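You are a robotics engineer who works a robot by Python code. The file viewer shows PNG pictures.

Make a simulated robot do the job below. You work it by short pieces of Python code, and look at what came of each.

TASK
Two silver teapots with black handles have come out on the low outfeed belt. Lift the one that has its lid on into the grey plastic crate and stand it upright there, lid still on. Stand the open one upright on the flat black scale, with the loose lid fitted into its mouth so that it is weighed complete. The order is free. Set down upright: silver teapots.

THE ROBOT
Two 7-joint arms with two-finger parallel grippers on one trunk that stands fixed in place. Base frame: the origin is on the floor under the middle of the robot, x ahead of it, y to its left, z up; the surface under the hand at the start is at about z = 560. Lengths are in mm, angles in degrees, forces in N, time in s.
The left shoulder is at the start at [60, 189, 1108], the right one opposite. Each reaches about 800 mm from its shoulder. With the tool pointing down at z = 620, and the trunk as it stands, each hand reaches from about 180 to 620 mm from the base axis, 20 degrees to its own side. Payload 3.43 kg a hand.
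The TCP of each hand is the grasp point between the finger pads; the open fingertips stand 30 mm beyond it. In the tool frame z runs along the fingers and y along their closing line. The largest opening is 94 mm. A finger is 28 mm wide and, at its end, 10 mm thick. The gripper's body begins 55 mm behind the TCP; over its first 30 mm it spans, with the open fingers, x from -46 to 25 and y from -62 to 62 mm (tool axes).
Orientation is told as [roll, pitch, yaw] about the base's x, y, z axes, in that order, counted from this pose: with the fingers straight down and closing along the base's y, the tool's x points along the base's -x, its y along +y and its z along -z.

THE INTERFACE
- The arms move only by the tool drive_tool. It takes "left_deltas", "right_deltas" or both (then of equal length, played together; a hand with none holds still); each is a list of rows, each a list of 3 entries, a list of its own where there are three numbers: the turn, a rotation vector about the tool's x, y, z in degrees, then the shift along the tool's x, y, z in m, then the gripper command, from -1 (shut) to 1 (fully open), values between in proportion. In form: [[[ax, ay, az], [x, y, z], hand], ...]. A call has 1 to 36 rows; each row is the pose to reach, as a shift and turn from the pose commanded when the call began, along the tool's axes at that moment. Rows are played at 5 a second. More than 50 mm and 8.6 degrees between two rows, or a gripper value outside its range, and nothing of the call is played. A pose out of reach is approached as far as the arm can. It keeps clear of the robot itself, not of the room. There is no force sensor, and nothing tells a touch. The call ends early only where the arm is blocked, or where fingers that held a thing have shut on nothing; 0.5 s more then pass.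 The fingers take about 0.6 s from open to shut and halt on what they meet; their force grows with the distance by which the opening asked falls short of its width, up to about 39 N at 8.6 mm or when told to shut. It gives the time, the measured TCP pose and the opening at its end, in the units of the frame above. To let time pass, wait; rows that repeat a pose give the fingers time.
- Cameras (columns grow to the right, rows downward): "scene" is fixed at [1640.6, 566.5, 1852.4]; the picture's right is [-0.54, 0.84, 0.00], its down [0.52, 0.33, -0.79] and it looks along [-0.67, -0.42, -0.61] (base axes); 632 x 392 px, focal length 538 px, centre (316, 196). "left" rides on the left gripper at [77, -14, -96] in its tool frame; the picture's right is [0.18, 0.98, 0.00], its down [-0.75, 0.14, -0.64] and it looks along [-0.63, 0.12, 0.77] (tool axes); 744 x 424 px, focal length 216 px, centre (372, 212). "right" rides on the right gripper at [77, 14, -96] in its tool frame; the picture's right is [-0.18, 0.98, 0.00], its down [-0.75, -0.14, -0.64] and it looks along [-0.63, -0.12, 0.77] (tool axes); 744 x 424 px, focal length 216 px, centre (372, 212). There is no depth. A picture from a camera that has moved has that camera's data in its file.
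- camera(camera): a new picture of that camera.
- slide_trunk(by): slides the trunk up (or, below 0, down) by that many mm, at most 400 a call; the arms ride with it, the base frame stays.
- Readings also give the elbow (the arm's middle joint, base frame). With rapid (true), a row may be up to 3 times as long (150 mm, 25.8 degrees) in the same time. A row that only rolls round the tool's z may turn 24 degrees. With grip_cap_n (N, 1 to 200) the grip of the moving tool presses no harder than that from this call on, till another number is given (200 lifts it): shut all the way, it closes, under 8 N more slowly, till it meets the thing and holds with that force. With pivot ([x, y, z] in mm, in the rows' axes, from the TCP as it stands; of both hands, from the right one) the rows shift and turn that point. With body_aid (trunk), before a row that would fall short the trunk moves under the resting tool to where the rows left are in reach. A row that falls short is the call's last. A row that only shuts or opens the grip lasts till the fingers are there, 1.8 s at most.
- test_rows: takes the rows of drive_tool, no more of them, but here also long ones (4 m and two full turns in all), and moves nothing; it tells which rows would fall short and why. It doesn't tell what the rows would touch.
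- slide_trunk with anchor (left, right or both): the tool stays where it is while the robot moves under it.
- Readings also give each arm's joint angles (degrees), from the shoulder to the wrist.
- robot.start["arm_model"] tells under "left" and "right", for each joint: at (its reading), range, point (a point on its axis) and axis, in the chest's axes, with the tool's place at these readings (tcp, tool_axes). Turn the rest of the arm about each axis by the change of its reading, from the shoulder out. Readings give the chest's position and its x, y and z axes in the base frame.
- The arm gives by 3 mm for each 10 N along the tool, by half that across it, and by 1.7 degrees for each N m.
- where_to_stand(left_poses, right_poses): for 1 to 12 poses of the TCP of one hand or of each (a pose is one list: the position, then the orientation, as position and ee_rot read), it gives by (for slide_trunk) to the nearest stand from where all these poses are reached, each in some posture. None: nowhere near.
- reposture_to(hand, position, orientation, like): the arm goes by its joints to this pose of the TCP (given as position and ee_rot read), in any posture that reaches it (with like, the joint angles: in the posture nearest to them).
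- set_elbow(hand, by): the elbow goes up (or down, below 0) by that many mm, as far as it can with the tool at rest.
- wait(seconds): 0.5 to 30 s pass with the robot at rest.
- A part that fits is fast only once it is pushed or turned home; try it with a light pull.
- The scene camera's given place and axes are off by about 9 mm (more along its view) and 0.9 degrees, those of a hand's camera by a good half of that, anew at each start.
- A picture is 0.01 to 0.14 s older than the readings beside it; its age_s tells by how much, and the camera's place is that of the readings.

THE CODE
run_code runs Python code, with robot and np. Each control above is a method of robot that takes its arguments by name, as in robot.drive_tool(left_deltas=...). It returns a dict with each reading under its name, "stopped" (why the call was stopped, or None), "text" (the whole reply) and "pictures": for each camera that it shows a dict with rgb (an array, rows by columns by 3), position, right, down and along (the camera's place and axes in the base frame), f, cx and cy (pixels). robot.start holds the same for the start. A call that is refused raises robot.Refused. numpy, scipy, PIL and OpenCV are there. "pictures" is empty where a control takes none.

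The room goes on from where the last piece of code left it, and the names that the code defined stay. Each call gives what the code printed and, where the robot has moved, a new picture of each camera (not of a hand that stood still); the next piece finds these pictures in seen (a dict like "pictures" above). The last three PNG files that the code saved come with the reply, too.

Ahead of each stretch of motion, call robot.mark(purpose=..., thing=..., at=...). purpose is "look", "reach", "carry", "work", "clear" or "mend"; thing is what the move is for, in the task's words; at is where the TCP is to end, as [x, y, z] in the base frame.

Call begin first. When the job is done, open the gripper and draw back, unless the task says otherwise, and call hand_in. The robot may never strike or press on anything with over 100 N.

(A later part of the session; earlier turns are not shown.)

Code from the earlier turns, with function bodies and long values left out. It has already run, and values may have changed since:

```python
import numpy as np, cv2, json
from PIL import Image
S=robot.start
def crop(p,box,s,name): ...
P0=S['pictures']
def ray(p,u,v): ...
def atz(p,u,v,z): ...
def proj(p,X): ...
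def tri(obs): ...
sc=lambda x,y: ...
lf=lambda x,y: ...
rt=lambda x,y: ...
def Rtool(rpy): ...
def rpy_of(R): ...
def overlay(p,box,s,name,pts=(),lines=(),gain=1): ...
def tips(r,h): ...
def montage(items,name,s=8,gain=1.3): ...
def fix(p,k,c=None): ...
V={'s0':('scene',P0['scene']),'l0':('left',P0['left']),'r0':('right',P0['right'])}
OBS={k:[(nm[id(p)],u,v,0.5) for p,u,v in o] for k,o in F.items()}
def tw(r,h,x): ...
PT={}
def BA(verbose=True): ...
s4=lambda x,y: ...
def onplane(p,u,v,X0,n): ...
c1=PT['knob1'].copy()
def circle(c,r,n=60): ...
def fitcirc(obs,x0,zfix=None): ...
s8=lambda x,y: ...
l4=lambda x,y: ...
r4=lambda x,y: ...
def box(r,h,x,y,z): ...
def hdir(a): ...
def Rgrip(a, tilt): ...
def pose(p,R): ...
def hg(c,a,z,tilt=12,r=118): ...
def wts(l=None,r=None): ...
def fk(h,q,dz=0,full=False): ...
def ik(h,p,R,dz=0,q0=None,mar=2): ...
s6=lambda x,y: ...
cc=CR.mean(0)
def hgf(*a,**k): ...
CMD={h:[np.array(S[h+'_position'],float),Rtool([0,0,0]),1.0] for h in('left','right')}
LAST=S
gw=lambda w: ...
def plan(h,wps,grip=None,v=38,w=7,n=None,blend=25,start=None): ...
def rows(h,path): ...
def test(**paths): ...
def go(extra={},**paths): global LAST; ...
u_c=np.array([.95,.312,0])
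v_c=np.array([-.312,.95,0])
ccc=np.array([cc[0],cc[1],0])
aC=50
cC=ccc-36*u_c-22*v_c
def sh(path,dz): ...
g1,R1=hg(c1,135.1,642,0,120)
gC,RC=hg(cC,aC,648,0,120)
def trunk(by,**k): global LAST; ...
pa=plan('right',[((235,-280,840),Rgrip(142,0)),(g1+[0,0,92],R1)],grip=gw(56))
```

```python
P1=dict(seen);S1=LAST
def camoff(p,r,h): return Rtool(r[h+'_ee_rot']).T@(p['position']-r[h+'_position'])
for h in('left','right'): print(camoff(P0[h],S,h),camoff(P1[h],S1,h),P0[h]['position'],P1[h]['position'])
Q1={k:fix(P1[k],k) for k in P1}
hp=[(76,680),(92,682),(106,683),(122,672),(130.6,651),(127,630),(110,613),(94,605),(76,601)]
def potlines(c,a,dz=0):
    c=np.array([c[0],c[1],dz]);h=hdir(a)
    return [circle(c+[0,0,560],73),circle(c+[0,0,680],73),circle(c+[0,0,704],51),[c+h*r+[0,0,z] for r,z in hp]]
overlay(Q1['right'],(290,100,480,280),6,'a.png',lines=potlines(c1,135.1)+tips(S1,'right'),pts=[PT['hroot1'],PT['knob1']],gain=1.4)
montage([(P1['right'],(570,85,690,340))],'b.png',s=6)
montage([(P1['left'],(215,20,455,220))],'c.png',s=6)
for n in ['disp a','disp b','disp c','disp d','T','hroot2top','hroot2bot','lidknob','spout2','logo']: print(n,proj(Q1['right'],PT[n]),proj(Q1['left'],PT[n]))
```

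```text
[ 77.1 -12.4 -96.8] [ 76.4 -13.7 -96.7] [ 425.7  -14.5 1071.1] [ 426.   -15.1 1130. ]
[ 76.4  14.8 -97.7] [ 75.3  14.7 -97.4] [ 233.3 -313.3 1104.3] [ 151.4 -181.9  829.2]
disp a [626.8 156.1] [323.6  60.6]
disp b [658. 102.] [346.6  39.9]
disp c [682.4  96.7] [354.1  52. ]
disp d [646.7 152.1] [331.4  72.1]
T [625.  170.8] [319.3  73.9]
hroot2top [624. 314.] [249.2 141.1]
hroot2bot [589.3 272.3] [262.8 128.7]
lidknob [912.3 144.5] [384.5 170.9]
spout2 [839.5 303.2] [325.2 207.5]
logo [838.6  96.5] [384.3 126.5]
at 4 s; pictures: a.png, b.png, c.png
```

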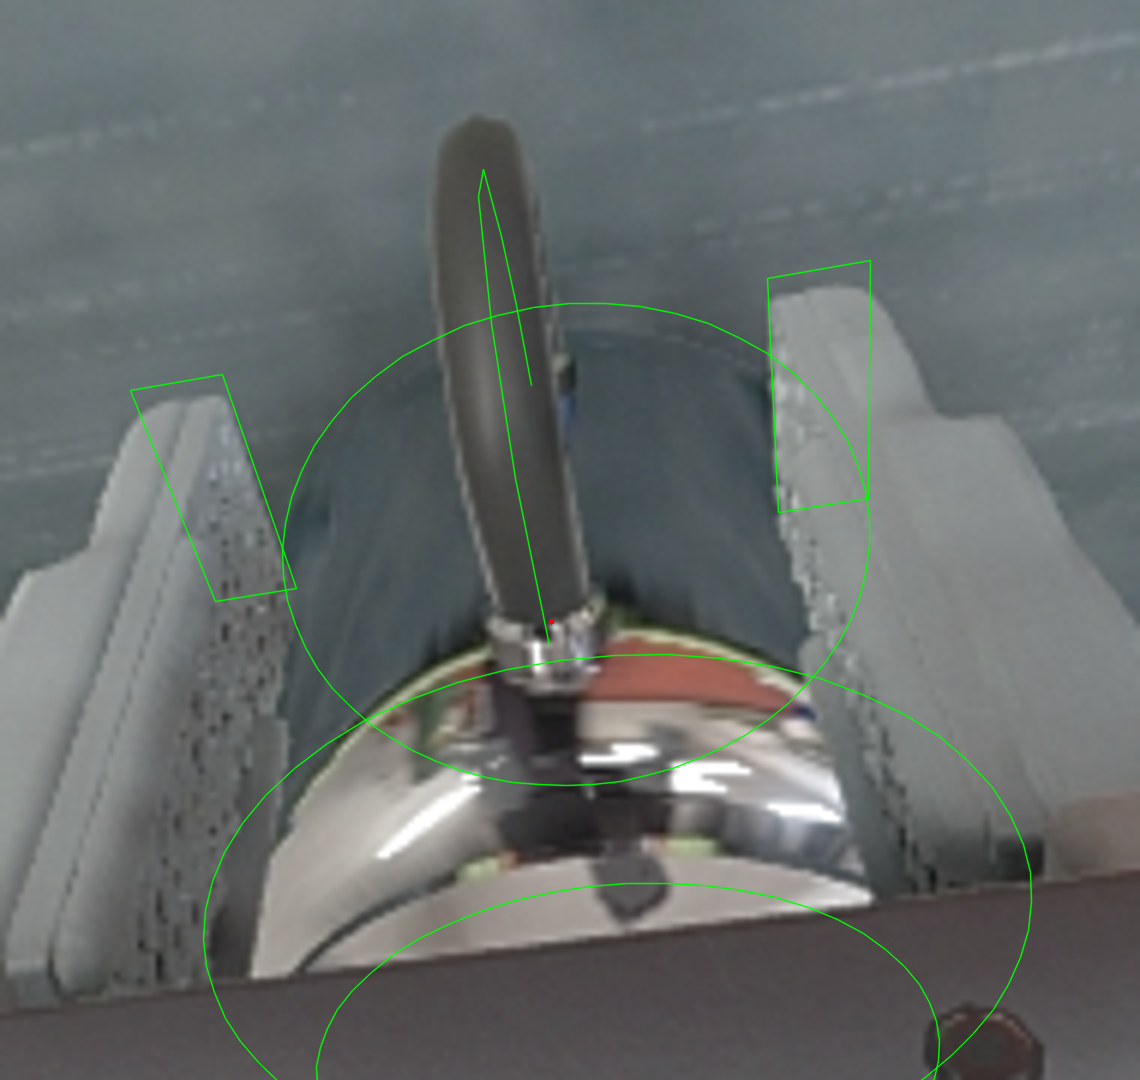

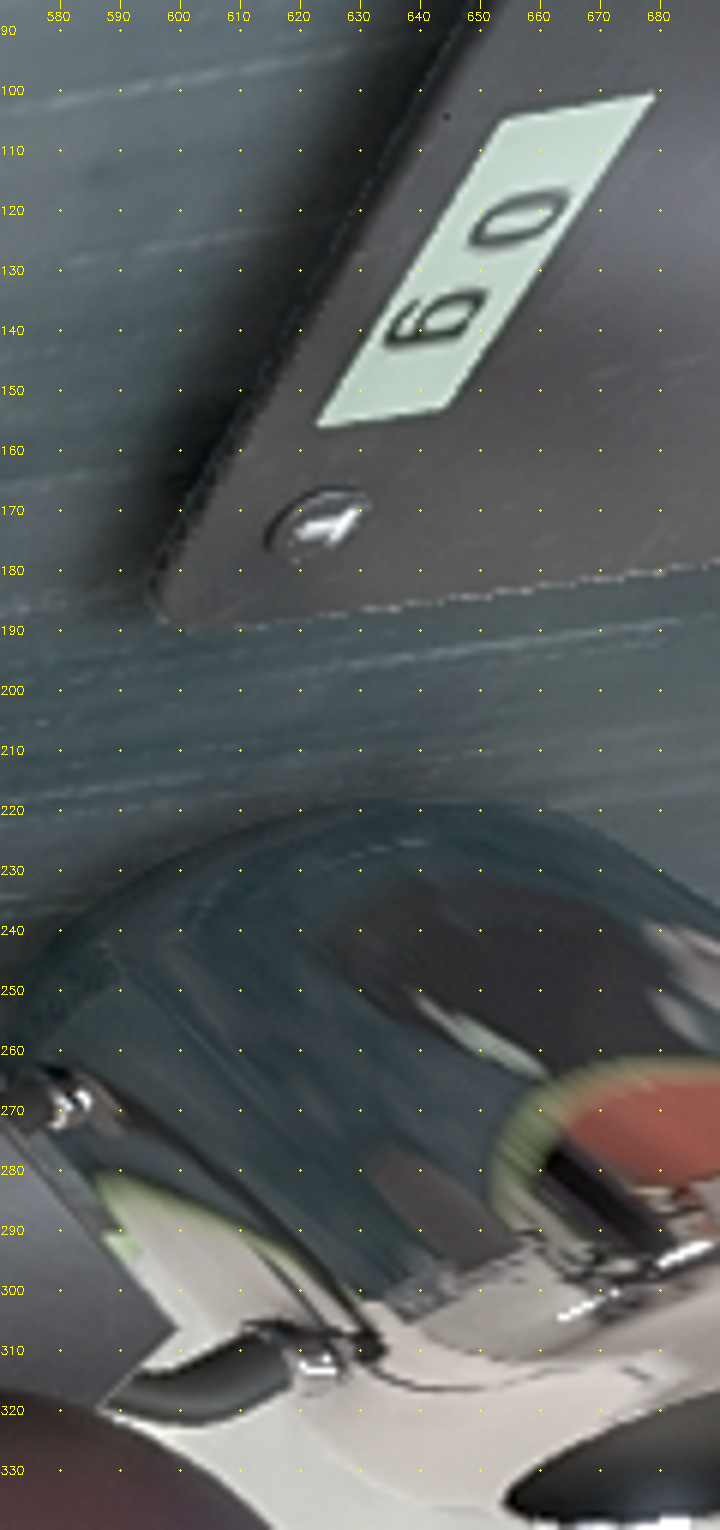

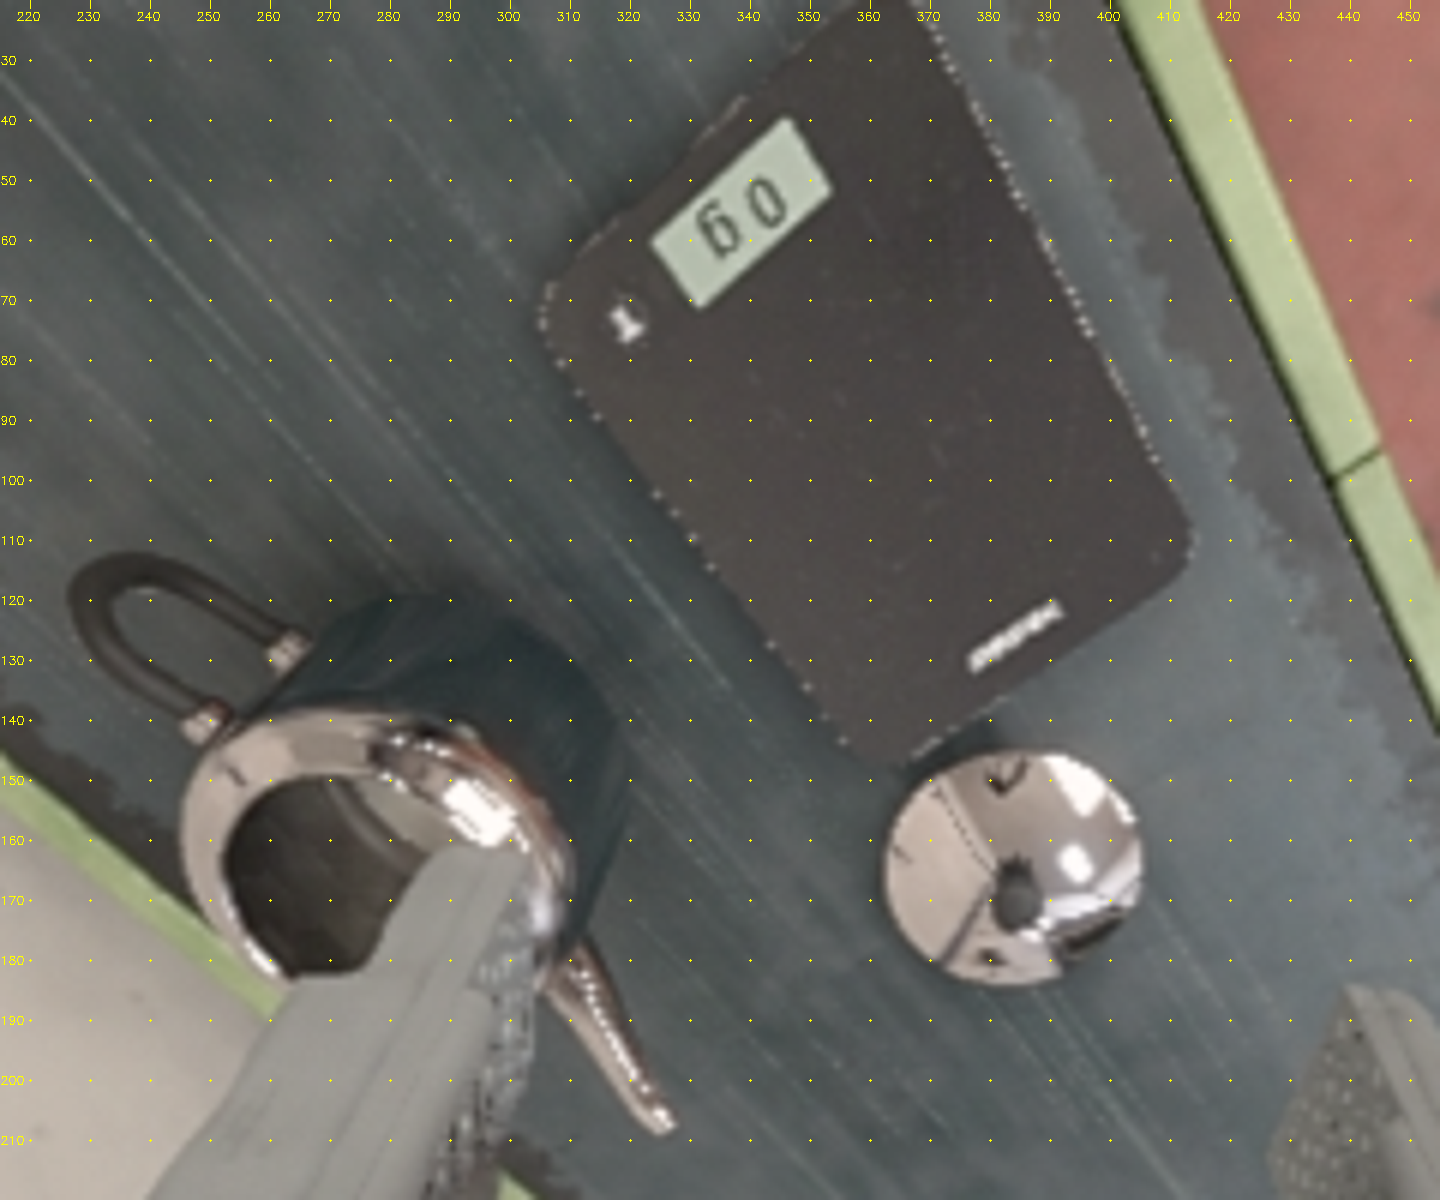

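```python
V['r1']=('right',P1['right']);V['l1']=('left',P1['left'])
for n,a,b in [('disp a',(622.3,156.2),(323.2,60.3)),('disp b',(653.7,104.8),(346.1,39.3)),('disp c',(679.7,100.3),(353.9,51.7)),('disp d',(644.6,153.1),(331.3,71.7)),('T',(624.5,172),(319.3,74))]:
    OBS[n]+=[('r1',*a,.6),('l1',*b,.5)]
OBS['lidknob'].append(('l1',384.4,170.5,.5));OBS['logo'].append(('l1',384.2,126.2,.5));OBS['seam'].append(('l1',441.3,97.6,.5))
OBS['hroot1'].append(('r1',290+550/6,100+640/6,3))
OBS['hroot2top']+=[('r1',623,310.5,2),('l1',249,140.6,1)]
OBS['hroot2bot']+=[('l1',262.6,128.6,1)]
MOUNT={'left':np.array([76.7,-14,-96.3]),'right':np.array([76.7,14,-96.3])}
S_raw=dict(S)
for h in('left','right'):
    R=Rtool(S[h+'_ee_rot']);print(h,S[h+'_position'],P0[h]['position']-R@MOUNT[h], P1[h]['position']-Rtool(S1[h+'_ee_rot'])@MOUNT[h])
S=dict(S)
for h in('left','right'): S[h+'_position']=P0[h]['position']-Rtool(S[h+'_ee_rot'])@MOUNT[h]
KNOWN=[('s0',tw(S,'left',[-13,56,30]),280+842/8,60+1067/8,.7),('s0',tw(S,'right',[-13,56,30]),280+354/8,60+516/8,.7),('s0',tw(S,'left',[-13,-56,30]),280+565/8,60+966/8,1.2),
 ('r0',tw(S,'left',[13,-56,30]),200+1292/3,110+440/3,2.5),('r0',tw(S,'left',[-13,-56,30]),200+1252/3,110+485/3,2.5)]
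BA()
Q={k:fix(P0[k],k) for k in P0};Q1={k:fix(P1[k],k) for k in P1}
c1=PT['knob1'].copy();c1[2]=0
h1=PT['hroot1']-PT['spout1'];h1[2]=0;h1/=np.linalg.norm(h1);n1=np.cross([0,0,1],h1);print(np.degrees(np.arctan2(h1[1],h1[0])))
for n,(x,y) in dict(rootT=(722,275),a=(760,265),top=(795,256),b=(835,272),out=(856,315),c=(845,360),d=(800,405),e=(760,428),rootB=(720,442)).items():
    X=onplane(Q['scene'],265+x/10,155+y/10,c1,n1);print(n,round((X-c1)@h1,1),round(X[2],1))
for uv,z in [((490,320),672),((515,480),682),((480,160),645)]:
    X=atz(Q1['right'],290+uv[0]/6,100+uv[1]/6,z);print((X-c1)@h1,(X-c1)@n1)
```

```text
left [502.5, -2.1, 974.0] [502.1  -0.5 974.5] [ 502.4   -1.1 1033.4]
right [309.7, -328.1, 1006.6] [ 310.  -327.3 1008. ] [ 195.5 -245.8  732.7]
knob1 [ 278.6 -332.1  738.1] [ 0.1  0.  -0.   0. ]
spout1 [ 381.8 -433.6  701.8] [ 0.3  0.1 -0.1  0.1]
hroot1 [ 224.4 -277.1  680. ] [-0.4 -0.3  0.2  0.1 -0.8 -0.9]
lidknob [699.1  75.4 599.9] [ 0.  -0.  -0.  -0.1 -0.   0.1]
spout2 [778.  -68.7 698.2] [ 0.5  0.3 -0.5  0.1]
disp a [ 478.3 -105.   578.1] [-0.   1.  -0.1 -0.5 -0.2  0.1  0.2  0.3  0.2 -0.1]
disp b [435.5 -61.7 577.3] [-0.5  0.1 -0.3 -0.2 -0.3  0.1  0.2 -0.5 -0.   0.2]
disp c [452.5 -44.2 577.2] [-0.3 -0.5 -0.3  0.4 -0.1 -0.1  0.  -0.8 -0.3  0.1]
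disp d [496.  -87.5 577.8] [ 0.2  0.1  0.  -0.   0.2 -0.  -0.1  0.1 -0.1  0.1]
logo [588.6  51.2 576.8] [-0.  -0.   0.1 -0.  -0.1  0.  -0.   0. ]
hroot2top [ 637.5 -237.6  681.8] [ 0.3 -0.1  0.2 -0.4 -1.4  3.1  0.3  0.2]
hroot2bot [ 634.  -234.6  614.4] [-0.1  0.2  0.1 -0.3  0.  -0. ]
seam [503.6 175.  557.5] [ 0.  -0.1 -0.3  0.3 -0.1 -0.2  0.1  0. ]
seam2 [ 910.6 -229.8  558.3] [ 0.2  0.1 -0.3  0.2]
cratec [ 274.3 -809.7  728.5] [ 0.1  0.1 -0.1  0.1]
endcap [1427.  1100.6  579.8] [ 0.1 -0.3 -0.1  0.3]
T [ 504.3 -112.6  579.6] [ 0.  -0.2  0.2  0.2 -0.1  0.1 -0.  -0.2]
tp [13.4 47.3 29.8] [ 0.   0.1  0.2 -0.3  0.3 -0.2 -0.   0.4]
tm [-13.3  47.1  30.3] [ 0.1  1.3  0.1 -0.5  0.2  0.  -0.3  1. ]
st [13.  62.   1.8] [ 0.1 -0.6  0.7  0.1  0.4  0.5 -0.1  0. ]
s1 [ 24.1  39.  -63.5] [ 0.  -0.1 -0.2  0.3 -0.2 -0.4  0.   0.2]
s2 [ 24.2  21.3 -63.6] [ 0.1 -0.1 -0.3  0.2 -0.2 -0.2  0.1  0.2]
bc [ 22.8  46.9 -54.4] [-0.  -0.4  0.1  0.4 -0.  -0.3 -0.1  0.3]
pr [ 13.5  50.  -43.6] [ 0.3 -0.2 -0.3  0.6  0.  -0.2  0.4 -0. ]
known s0 [ 0.1 -0. ]
known s0 [ 0.2 -0.6]
known s0 [0.4 0.2]
known r0 [-1.1 -0.6]
known r0 [ 0.1 -2.7]
scene [1.64, -1.44, 0.37, 0.85, -0.97, -0.25]
left [-0.22, -4.93, -9.92, 0.12, 0.2, 0.37]
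right [-3.86, 1.95, 5.04, -0.1, 0.73, 0.06]
cost 24.958869193439178
135.17585663279962
rootT 77.8 679.0
a 92.5 681.3
top 106.0 683.4
b 121.8 673.6
out 130.7 652.2
c 127.0 631.5
d 109.8 612.8
e 94.1 604.3
rootB 78.4 600.1
121.94639125060353 -0.6116807334392205
104.24044220492381 -0.582743465717652
132.89382185344618 -1.4409332823916314
at 4 s; pictures: none, as the robot has not moved
```

```python
CMD['right'][0]=np.array([194.7,-245.8,732.5]);CMD['left'][0]=np.array([502.3,-1.3,1034.])
g1=np.array([194.2,-246.9,642.])
robot.mark(purpose='reach',thing='handle of the teapot with its lid on',at=g1.tolist())
pb=plan('right',[(g1,R1)],grip=gw(40),v=26)
pb+=[(g1,R1,gw(20)),(g1,R1,-1)]
r=go(right=pb)
```

```text
right cmd [ 194.2 -246.9  642. ] [  0.    0.  -44.9] got [191.9, -248.0, 642.2] [0.0, 0.0, -44.8] 18.1 [24.1, 65.3, 65.9, 77.1, -0.2, -28.3, 20.9]
t 6.6 chest [1.5, -0.4, 1166.3] stopped None
at 7 s; pictures: scene, right
```

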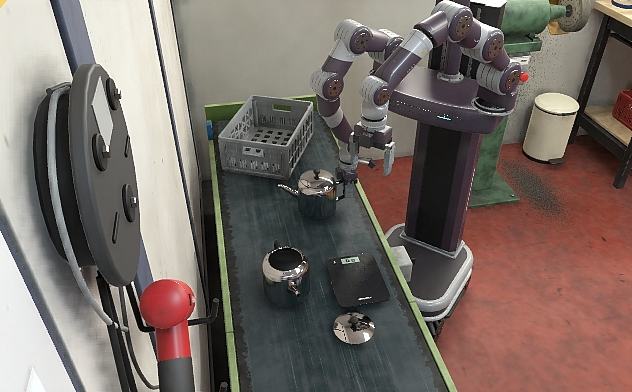

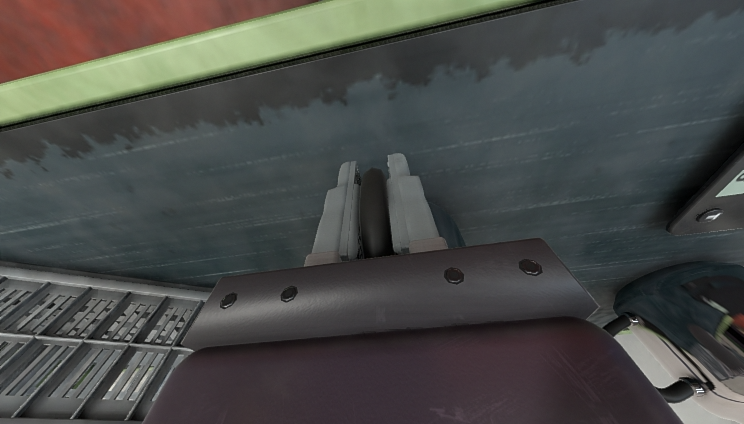

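```python
P2=dict(seen);S2=LAST
robot.mark(purpose='carry',thing='teapot with its lid on, into the grey crate',at=gC.tolist())
pc=plan('right',[(g1+[0,0,25],R1),(g1+[6,-6,55],R1)],v=16,blend=10)
r=go(right=pc)
P3=dict(r['pictures']);S3=r
print(P3.keys())
if 'scene' in P3:
    montage([(P2['scene'],(268,135,378,230)),(P3['scene'],(268,135,378,230))],'a.png',s=7)
    montage([(P2['right'],(320,140,470,270)),(P3['right'],(320,140,470,270))],'b.png',s=5)
```

```text
right cmd [ 200.2 -252.9  697. ] [  0.    0.  -44.9] got [198.0, -252.3, 696.7] [0.0, 0.2, -45.3] 13.9 [24.9, 51.9, 67.1, 89.0, -0.2, -28.0, 20.6]
t 8.7 chest [1.7, -1.2, 1166.2] stopped None
dict_keys([])
at 9 s; pictures: scene, right
```

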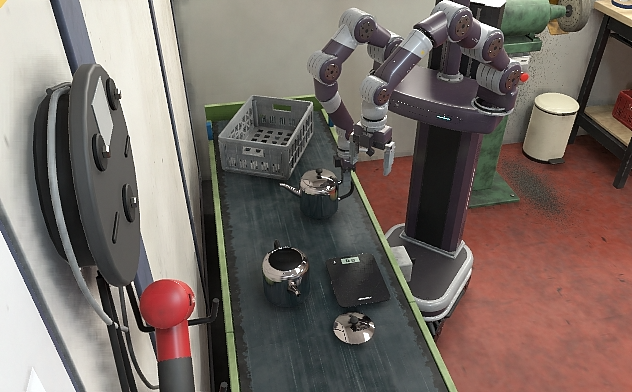

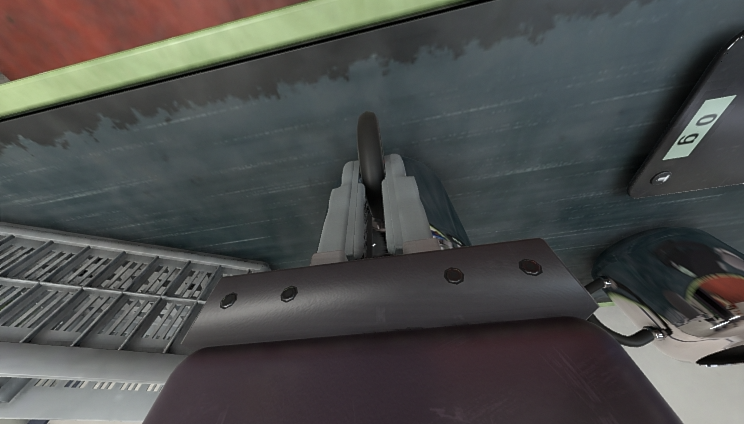

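```python
P3=dict(seen)
montage([(P2['scene'],(268,135,378,230)),(P3['scene'],(268,135,378,230))],'a.png',s=7)
montage([(P2['right'],(320,100,480,270)),(P3['right'],(320,100,480,270))],'b.png',s=5,gain=1.7)
overlay(fix(P3['scene'],'scene'),(268,135,378,230),10,'c.png',lines=potlines(c1,135.1)+tips(S3,'right'),pts=[PT['knob1'],PT['spout1']],gain=1.4)
print(S2['text']);print(S3['text'])
```

```text
time_s: 6.6
left_position: [502.3, -1.1, 1032.9]
left_ee_rot: [0.0, 0.2, 0.0]
left_width: 94.2
left_joint angles: [-23.3, 40.9, 4.5, 80.9, -0.1, 53.7, 23.3]
left_elbow: [283.8, 97.6, 1373.4]
right_position: [191.9, -248.0, 642.2]
right_ee_rot: [0.0, 0.0, -44.8]
right_width: 18.1
right_joint angles: [24.1, 65.3, 65.9, 77.1, -0.2, -28.3, 20.9]
right_elbow: [276.9, -288.3, 1103.6]
right joints allow a turn about the tool's z of: [150.0, -190.0]
trunk travel left (down, up): [-740.0, 250.0]
chest position: [1.5, -0.4, 1166.3]
chest axes: [[1.0, 0.0, -0.0016], [0.0, 1.0, 0.0006], [0.0016, -0.0006, 1.0]]
time_s: 8.7
left_position: [502.5, -1.8, 1032.7]
left_ee_rot: [0.0, 0.2, 0.0]
left_width: 94.2
left_joint angles: [-23.3, 40.9, 4.5, 80.9, -0.1, 53.7, 23.3]
left_elbow: [283.8, 97.6, 1373.4]
right_position: [198.0, -252.3, 696.7]
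right_ee_rot: [0.0, 0.2, -45.3]
right_width: 13.9
right_joint angles: [24.9, 51.9, 67.1, 89.0, -0.2, -28.0, 20.6]
right_elbow: [284.1, -292.3, 1156.3]
right joints allow a turn about the tool's z of: [150.0, -190.0]
trunk travel left (down, up): [-740.0, 250.0]
chest position: [1.7, -1.2, 1166.2]
chest axes: [[1.0, 0.0, -0.0018], [0.0, 1.0, 0.0013], [0.0018, -0.0013, 1.0]]
at 9 s; pictures: a.png, b.png, c.png
```

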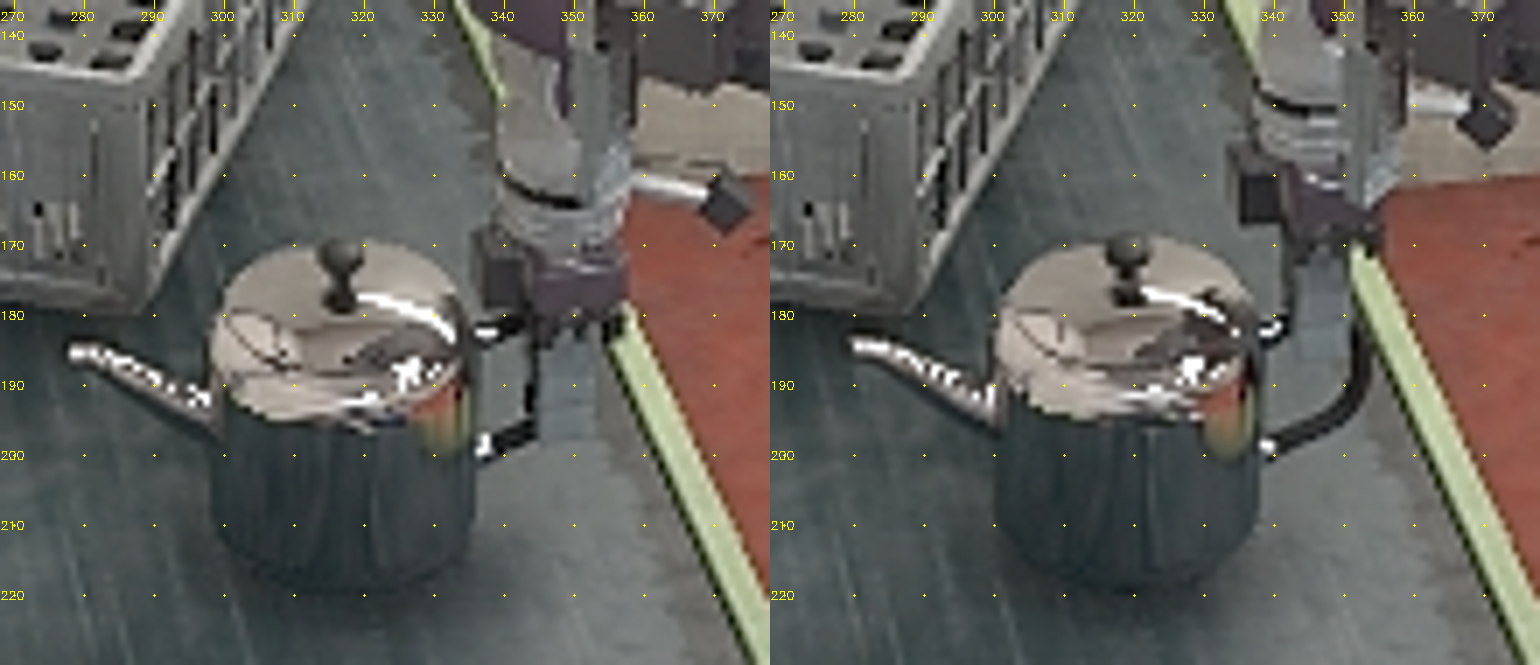

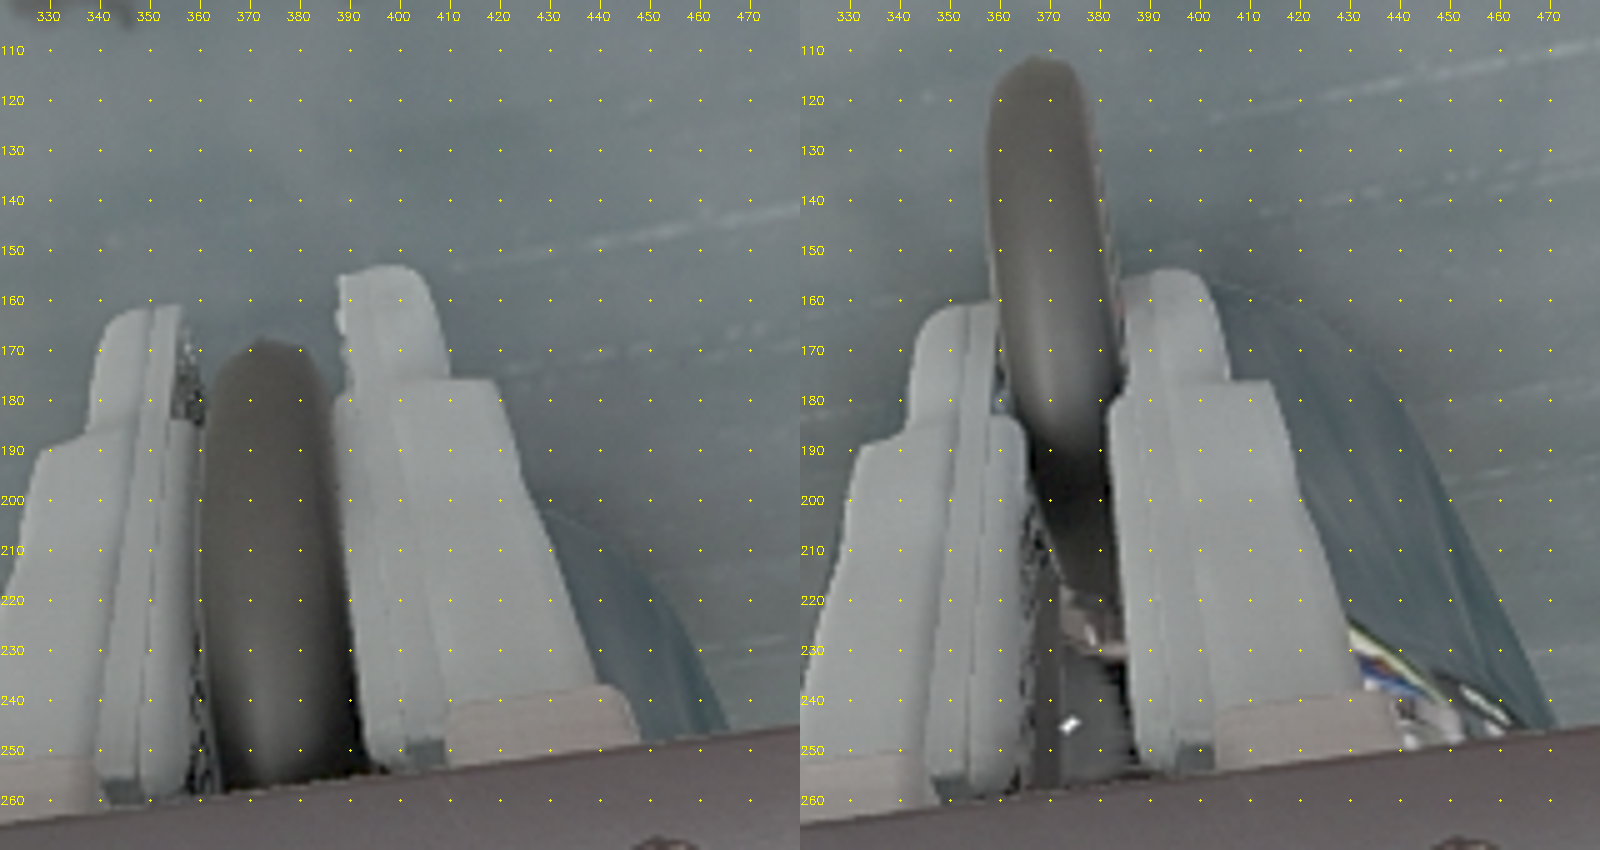

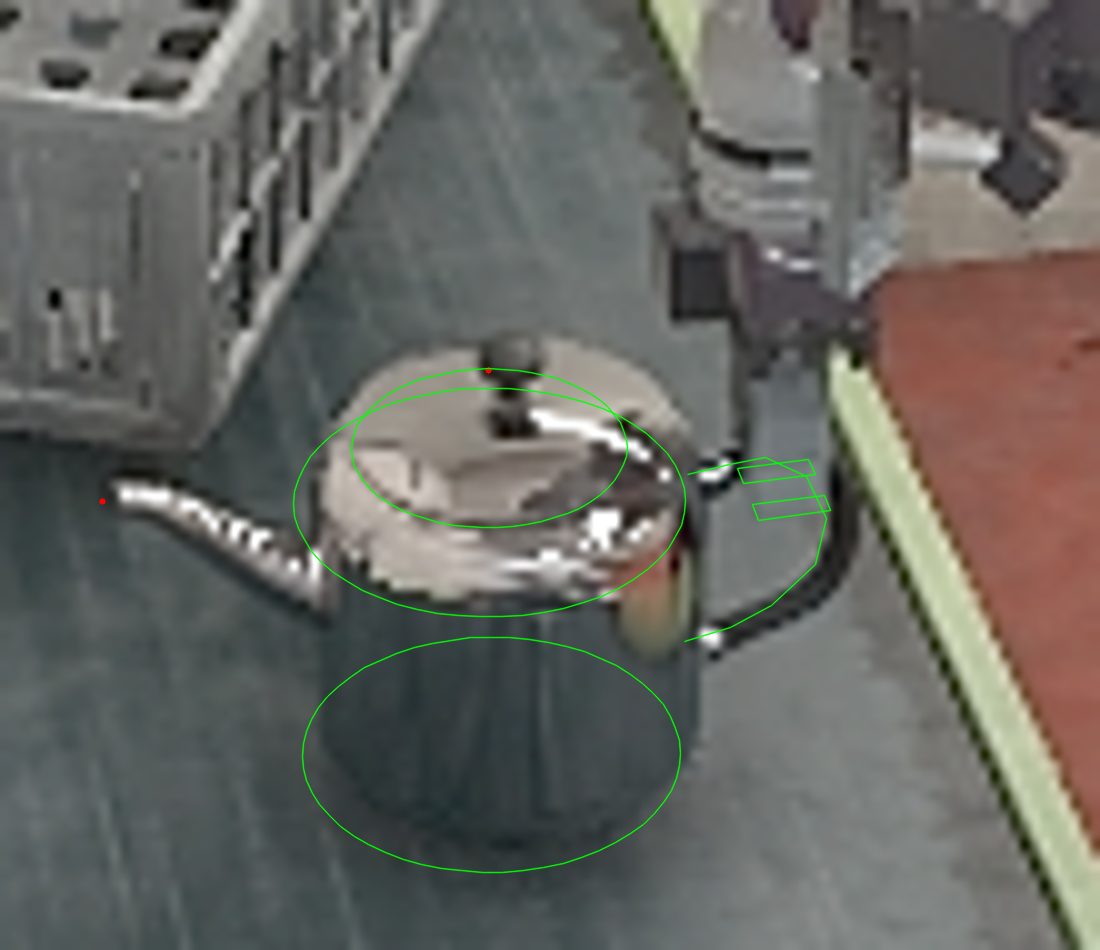

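```python
r=robot.camera(camera='right');print(r['text'])
for P,SS in((P1,S1),(P2,S2),(P3,S3)):
    print(P['right']['position']-Rtool(SS['right_ee_rot'])@MOUNT['right'],SS['right_position'],fk('right',SS['right_joint angles'],60)[0],P['right']['along'].round(4).tolist())
q2=fix(P2['right'],'right');q3=fix(P3['right'],'right')
def tcp_of(p,r,h): return p['position']-Rtool(r[h+'_ee_rot'])@MOUNT[h]
for q,P,SS,pts in[(q2,P2,S2,[(361,200),(387.3,200),(363,240),(391,240)]),(q3,P3,S3,[(358,150),(381.5,150),(361,175),(385,175)])]:
    t=tcp_of(P['right'],SS,'right');R=Rtool(SS['right_ee_rot'])
    for uv in pts: print(uv,R.T@(onplane(q,*uv,t+R[:,0]*10,R[:,0])-t))
for uv in[(437,320),(548,310),(490,600),(590,590)]:
    X=atz(Q1['right'],290+uv[0]/6,100+uv[1]/6,674 if uv[1]<400 else 680);print((X-c1)@h1,(X-c1)@n1)
montage([(P3['right'],(330,130,430,270)),(r['pictures']['right'],(330,130,430,270))],'b.png',s=7,gain=1.7)
```

```text
taken
[ 195.5 -245.8  732.7] [194.0, -245.3, 731.6] [ 194.6 -245.6  733.6] [0.3616, -0.5287, -0.7679]
[ 192.  -248.7  643.6] [191.9, -248.0, 642.2] [ 191.6 -247.6  643.1] [0.3634, -0.5279, -0.7676]
[ 198.6 -254.   696.3] [198.0, -252.3, 696.7] [ 197.6 -252.5  697.6] [0.3581, -0.5302, -0.7686]
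(361, 200) [10.  -6.7 -7.2]
(387.3, 200) [ 10.    6.4 -10.4]
(363, 240) [ 10.   -5.1 -34.4]
(391, 240) [ 10.    6.1 -36.3]
(358, 150) [ 10.  -10.5  52.7]
(381.5, 150) [10.   6.2 45.9]
(361, 175) [10.  -7.3 16.9]
(385, 175) [10.   6.6 12.5]
124.06947019670663 5.757715334721103
122.83443209047196 -8.102208470116949
84.31773567994443 6.336694313220345
83.43202899081564 -7.763207221659514
at 9 s; pictures: b.png
```

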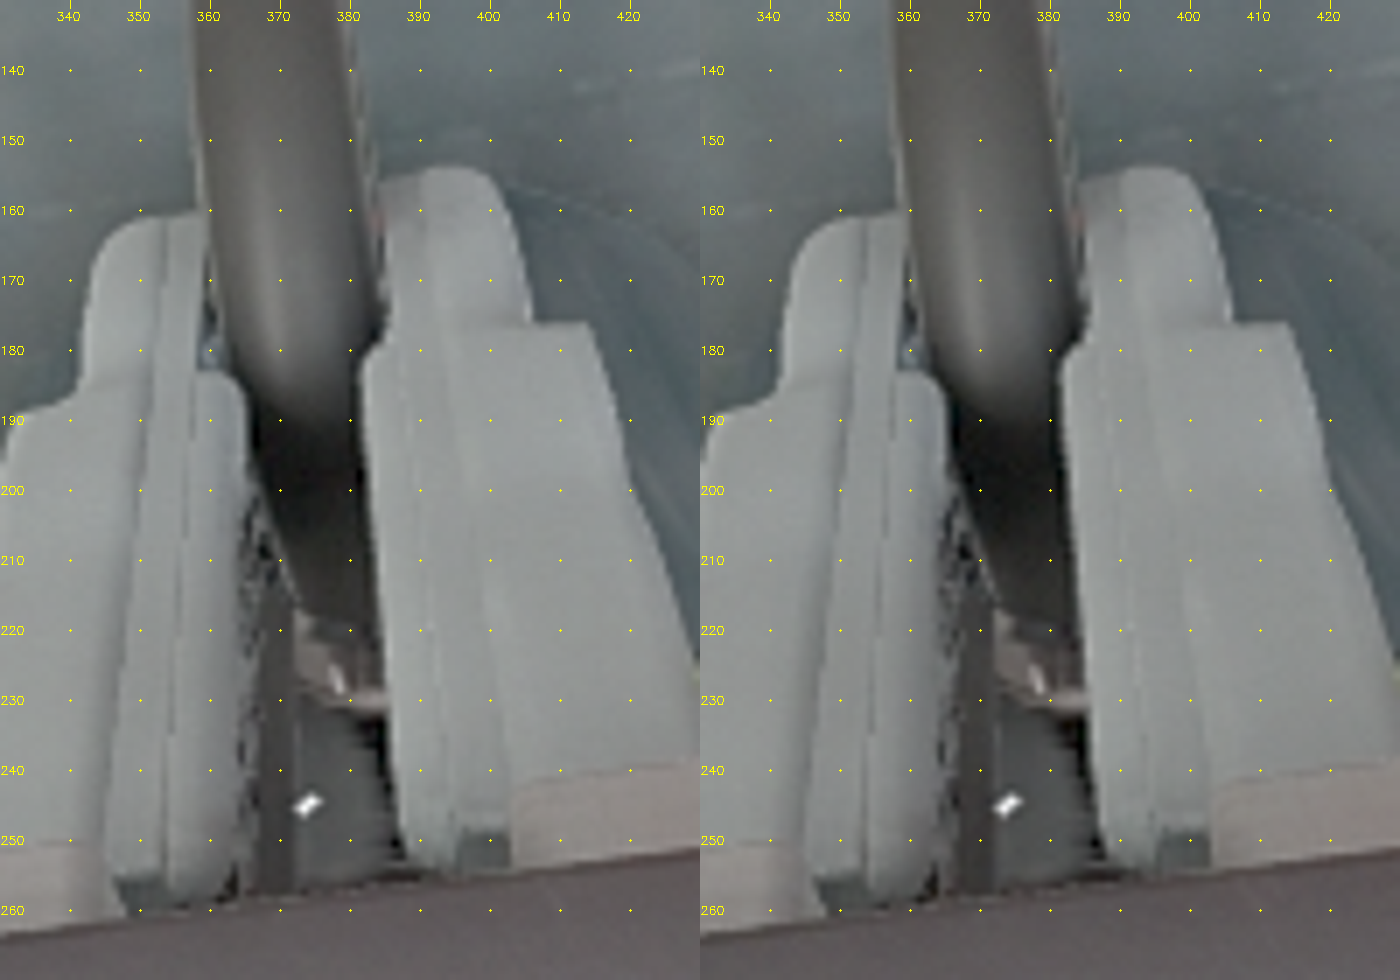

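```python
robot.mark(purpose='mend',thing='teapot with its lid on: try the grip after the handle slid',at=(CMD['right'][0]+[0,0,12]).tolist())
pc=plan('right',[(CMD['right'][0]+[0,0,12],R1)],v=6)
print(rows('right',pc))
r=go(right=pc);S4=r
def snap(*ks): return {k:robot.camera(camera=k)['pictures'][k] for k in ks}
P4=snap('scene','right')
print(tcp_of(P4['right'],S4,'right'),fk('right',S4['right_joint angles'],60)[0])
montage([(P3['scene'],(268,135,378,230)),(P4['scene'],(268,135,378,230))],'a.png',s=7)
montage([(P3['right'],(320,100,480,270)),(P4['right'],(320,100,480,270))],'b.png',s=5,gain=1.7)
```

```text
[[[0.0, 0.0, 0.0], [0.0, 0.0, -0.0016363636363636261], -1.0], [[0.0, 0.0, 0.0], [0.0, 0.0, -0.006], -1.0], [[0.0, 0.0, 0.0], [0.0, 0.0, -0.010363636363636373], -1.0], [[0.0, 0.0, 0.0], [0.0, 0.0, -0.012], -1.0]]
right cmd [ 200.2 -252.9  709. ] [  0.    0.  -44.9] got [198.5, -252.6, 710.3] [-0.2, 0.3, -45.2] 13.9 [24.3, 48.6, 67.2, 92.1, 0.2, -27.7, 20.6]
t 10.1 chest [1.7, -1.1, 1166.3] stopped None
[ 198.4 -252.3  711. ] [ 197.7 -251.6  711.5]
at 10 s; pictures: scene, right, a.png, b.png
```

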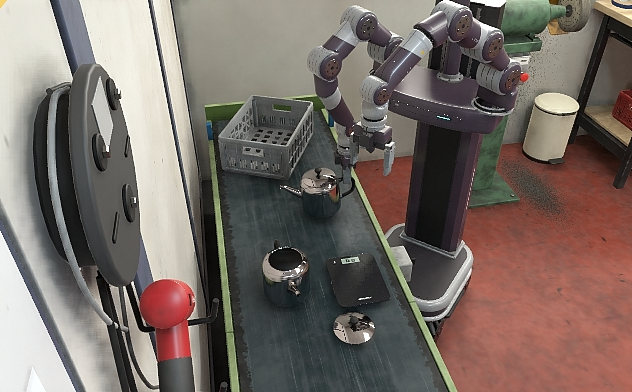

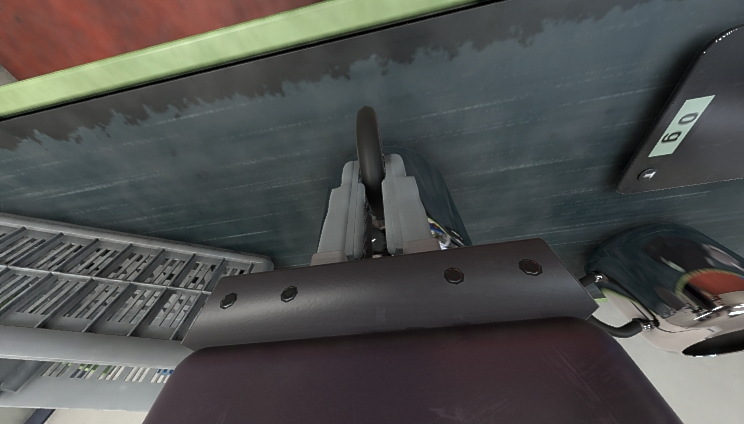

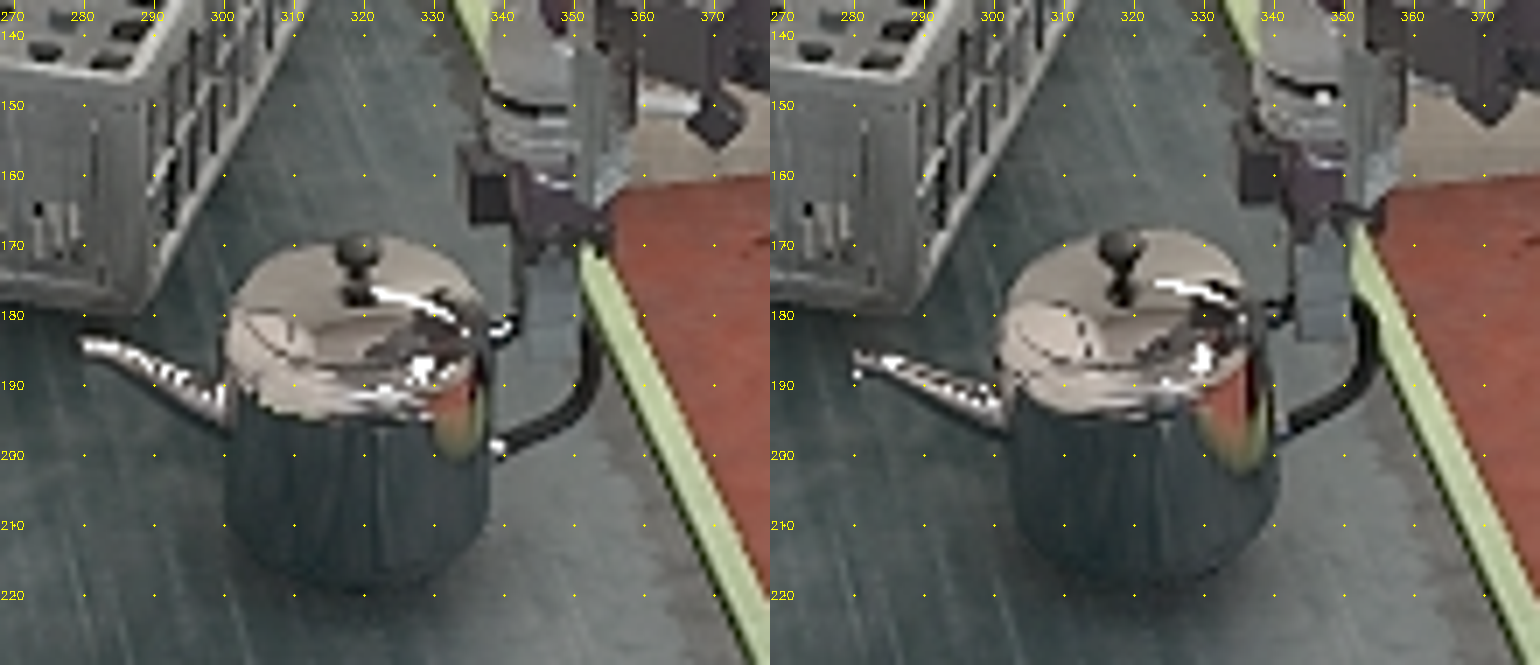

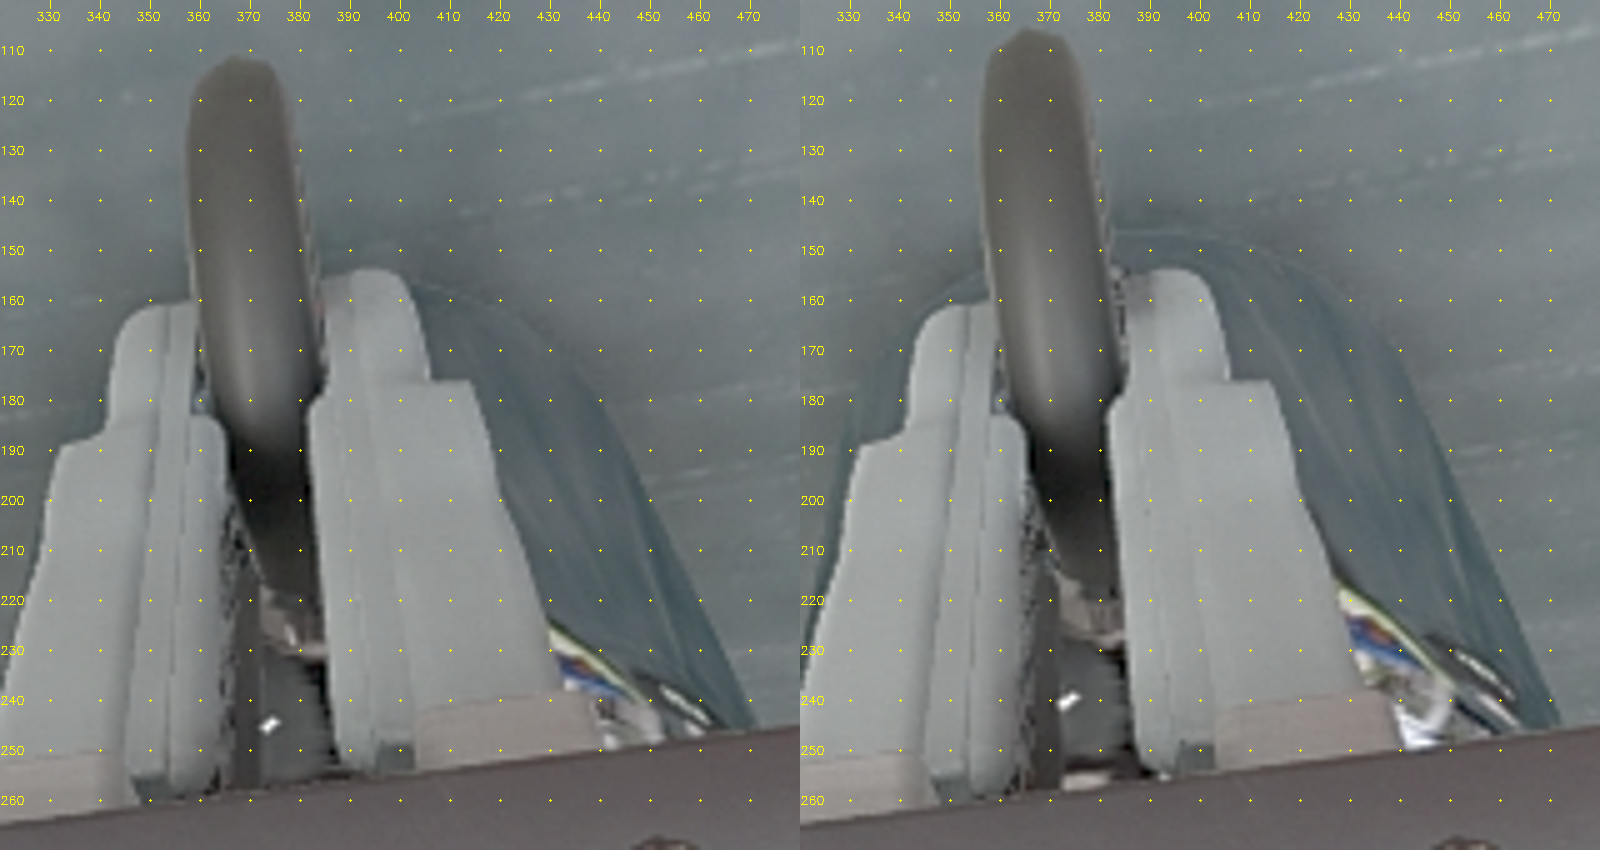

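```python
def gray(p): 
    g=cv2.cvtColor(p['rgb'],cv2.COLOR_RGB2GRAY).astype(np.float32)
    return cv2.GaussianBlur(g,(0,0),1.0)
def samp(g,uv): 
    from scipy.ndimage import map_coordinates
    return map_coordinates(g,[uv[...,1]-.5,uv[...,0]-.5],order=1,mode='nearest')
def ortho(q,z=558):
    a,b=np.meshgrid(np.arange(-300,300,1.),np.arange(260,-20,-1.))
    X=c1+a[...,None]*(-n1)+b[...,None]*h1+np.array([0,0,z])
    return samp(gray(q),proj(q,X)).astype(np.float32)
O=[ortho(fix(P['right'],'right')) for P in(P1,P2,P3,P4)]
Image.fromarray(np.clip(np.vstack([np.hstack(O[:2]),np.hstack(O[2:])])*2,0,255).astype(np.uint8)).save('a.png')
def shift(A,B,x,y,w=40,hh=18,m=8):
    hpf=lambda I:I-cv2.GaussianBlur(I,(0,0),6)
    T=hpf(A)[y-hh:y+hh,x-w:x+w];I=hpf(B)[y-hh-m:y+hh+m,x-w-m:x+w+m]
    c=cv2.matchTemplate(I,T,cv2.TM_CCOEFF_NORMED);c2_=cv2.resize(c,None,fx=10,fy=10,interpolation=cv2.INTER_LANCZOS4)
    j,i=np.unravel_index(c2_.argmax(),c2_.shape);return (round((i-4.5)/10-m,1),round((j-4.5)/10-m,1),round(float(c.max()),2))
for k in(1,2,3):
    print(k+1,[tuple(map(float,shift(O[0],O[k],x,y))) for x,y in[(150,85),(300,85),(450,85),(180,130),(420,130)]])
```

```text
2 [(-3.4, 0.3, 0.97), (-2.2, -0.8, 0.98), (-8.4, -2.2, 0.33), (-3.2, 0.8, 0.95), (-1.0, -1.2, 0.94)]
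3 [(-1.7, 0.9, 0.98), (-1.5, 0.1, 0.98), (-8.4, -1.2, 0.09), (-1.3, 0.6, 0.93), (-1.2, -1.0, 0.94)]
4 [(-2.4, 1.2, 0.97), (-1.5, 0.3, 0.97), (-8.4, -1.3, 0.29), (-2.2, 1.2, 0.94), (-1.0, -0.8, 0.95)]
at 10 s; pictures: a.png
```

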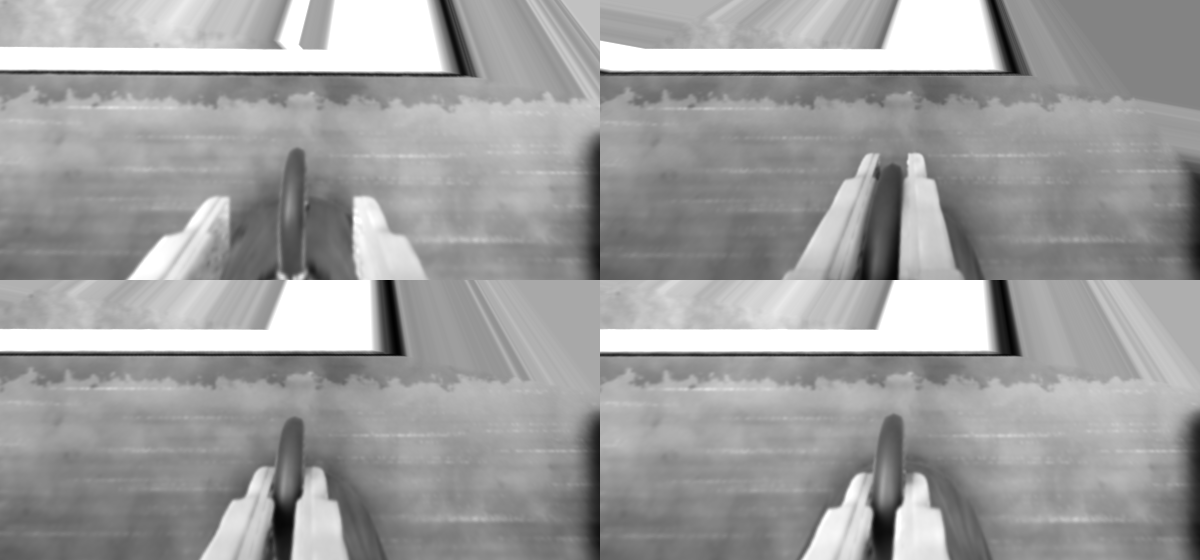

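```python
tgt=CMD['right'][0]+[0,0,-18]
robot.mark(purpose='mend',thing='teapot with its lid on: set it flat again before gripping anew',at=tgt.tolist())
pc=plan('right',[(tgt,R1)],v=7)
r=go(right=pc,extra=dict(grip_cap_n=200));S5=r
P5=snap('scene','right')
print(tcp_of(P5['right'],S5,'right'),fk('right',S5['right_joint angles'],60)[0])
montage([(P3['scene'],(268,135,378,230)),(P5['scene'],(268,135,378,230))],'a.png',s=7)
montage([(P3['right'],(320,100,480,270)),(P5['right'],(320,100,480,270))],'b.png',s=5,gain=1.7)
O5=ortho(fix(P5['right'],'right'));print([tuple(map(float,shift(O[2],O5,x,y))) for x,y in[(150,85),(300,85),(180,130),(420,130)]])
```

```text
right cmd [ 200.2 -252.9  691. ] [  0.    0.  -44.9] got [197.6, -252.2, 696.3] [-0.1, -0.4, -45.2] 13.9 [24.2, 52.1, 67.4, 88.8, 0.7, -28.6, 20.3]
t 11.2 chest [1.1, -0.8, 1165.5] stopped None
[ 198.7 -253.2  697.1] [ 196.9 -251.9  696.6]
[(-0.3, 1.2, 0.99), (-0.0, 1.1, 0.99), (-0.2, 1.6, 0.95), (0.8, 1.3, 0.94)]
at 11 s; pictures: scene, right, a.png, b.png
```

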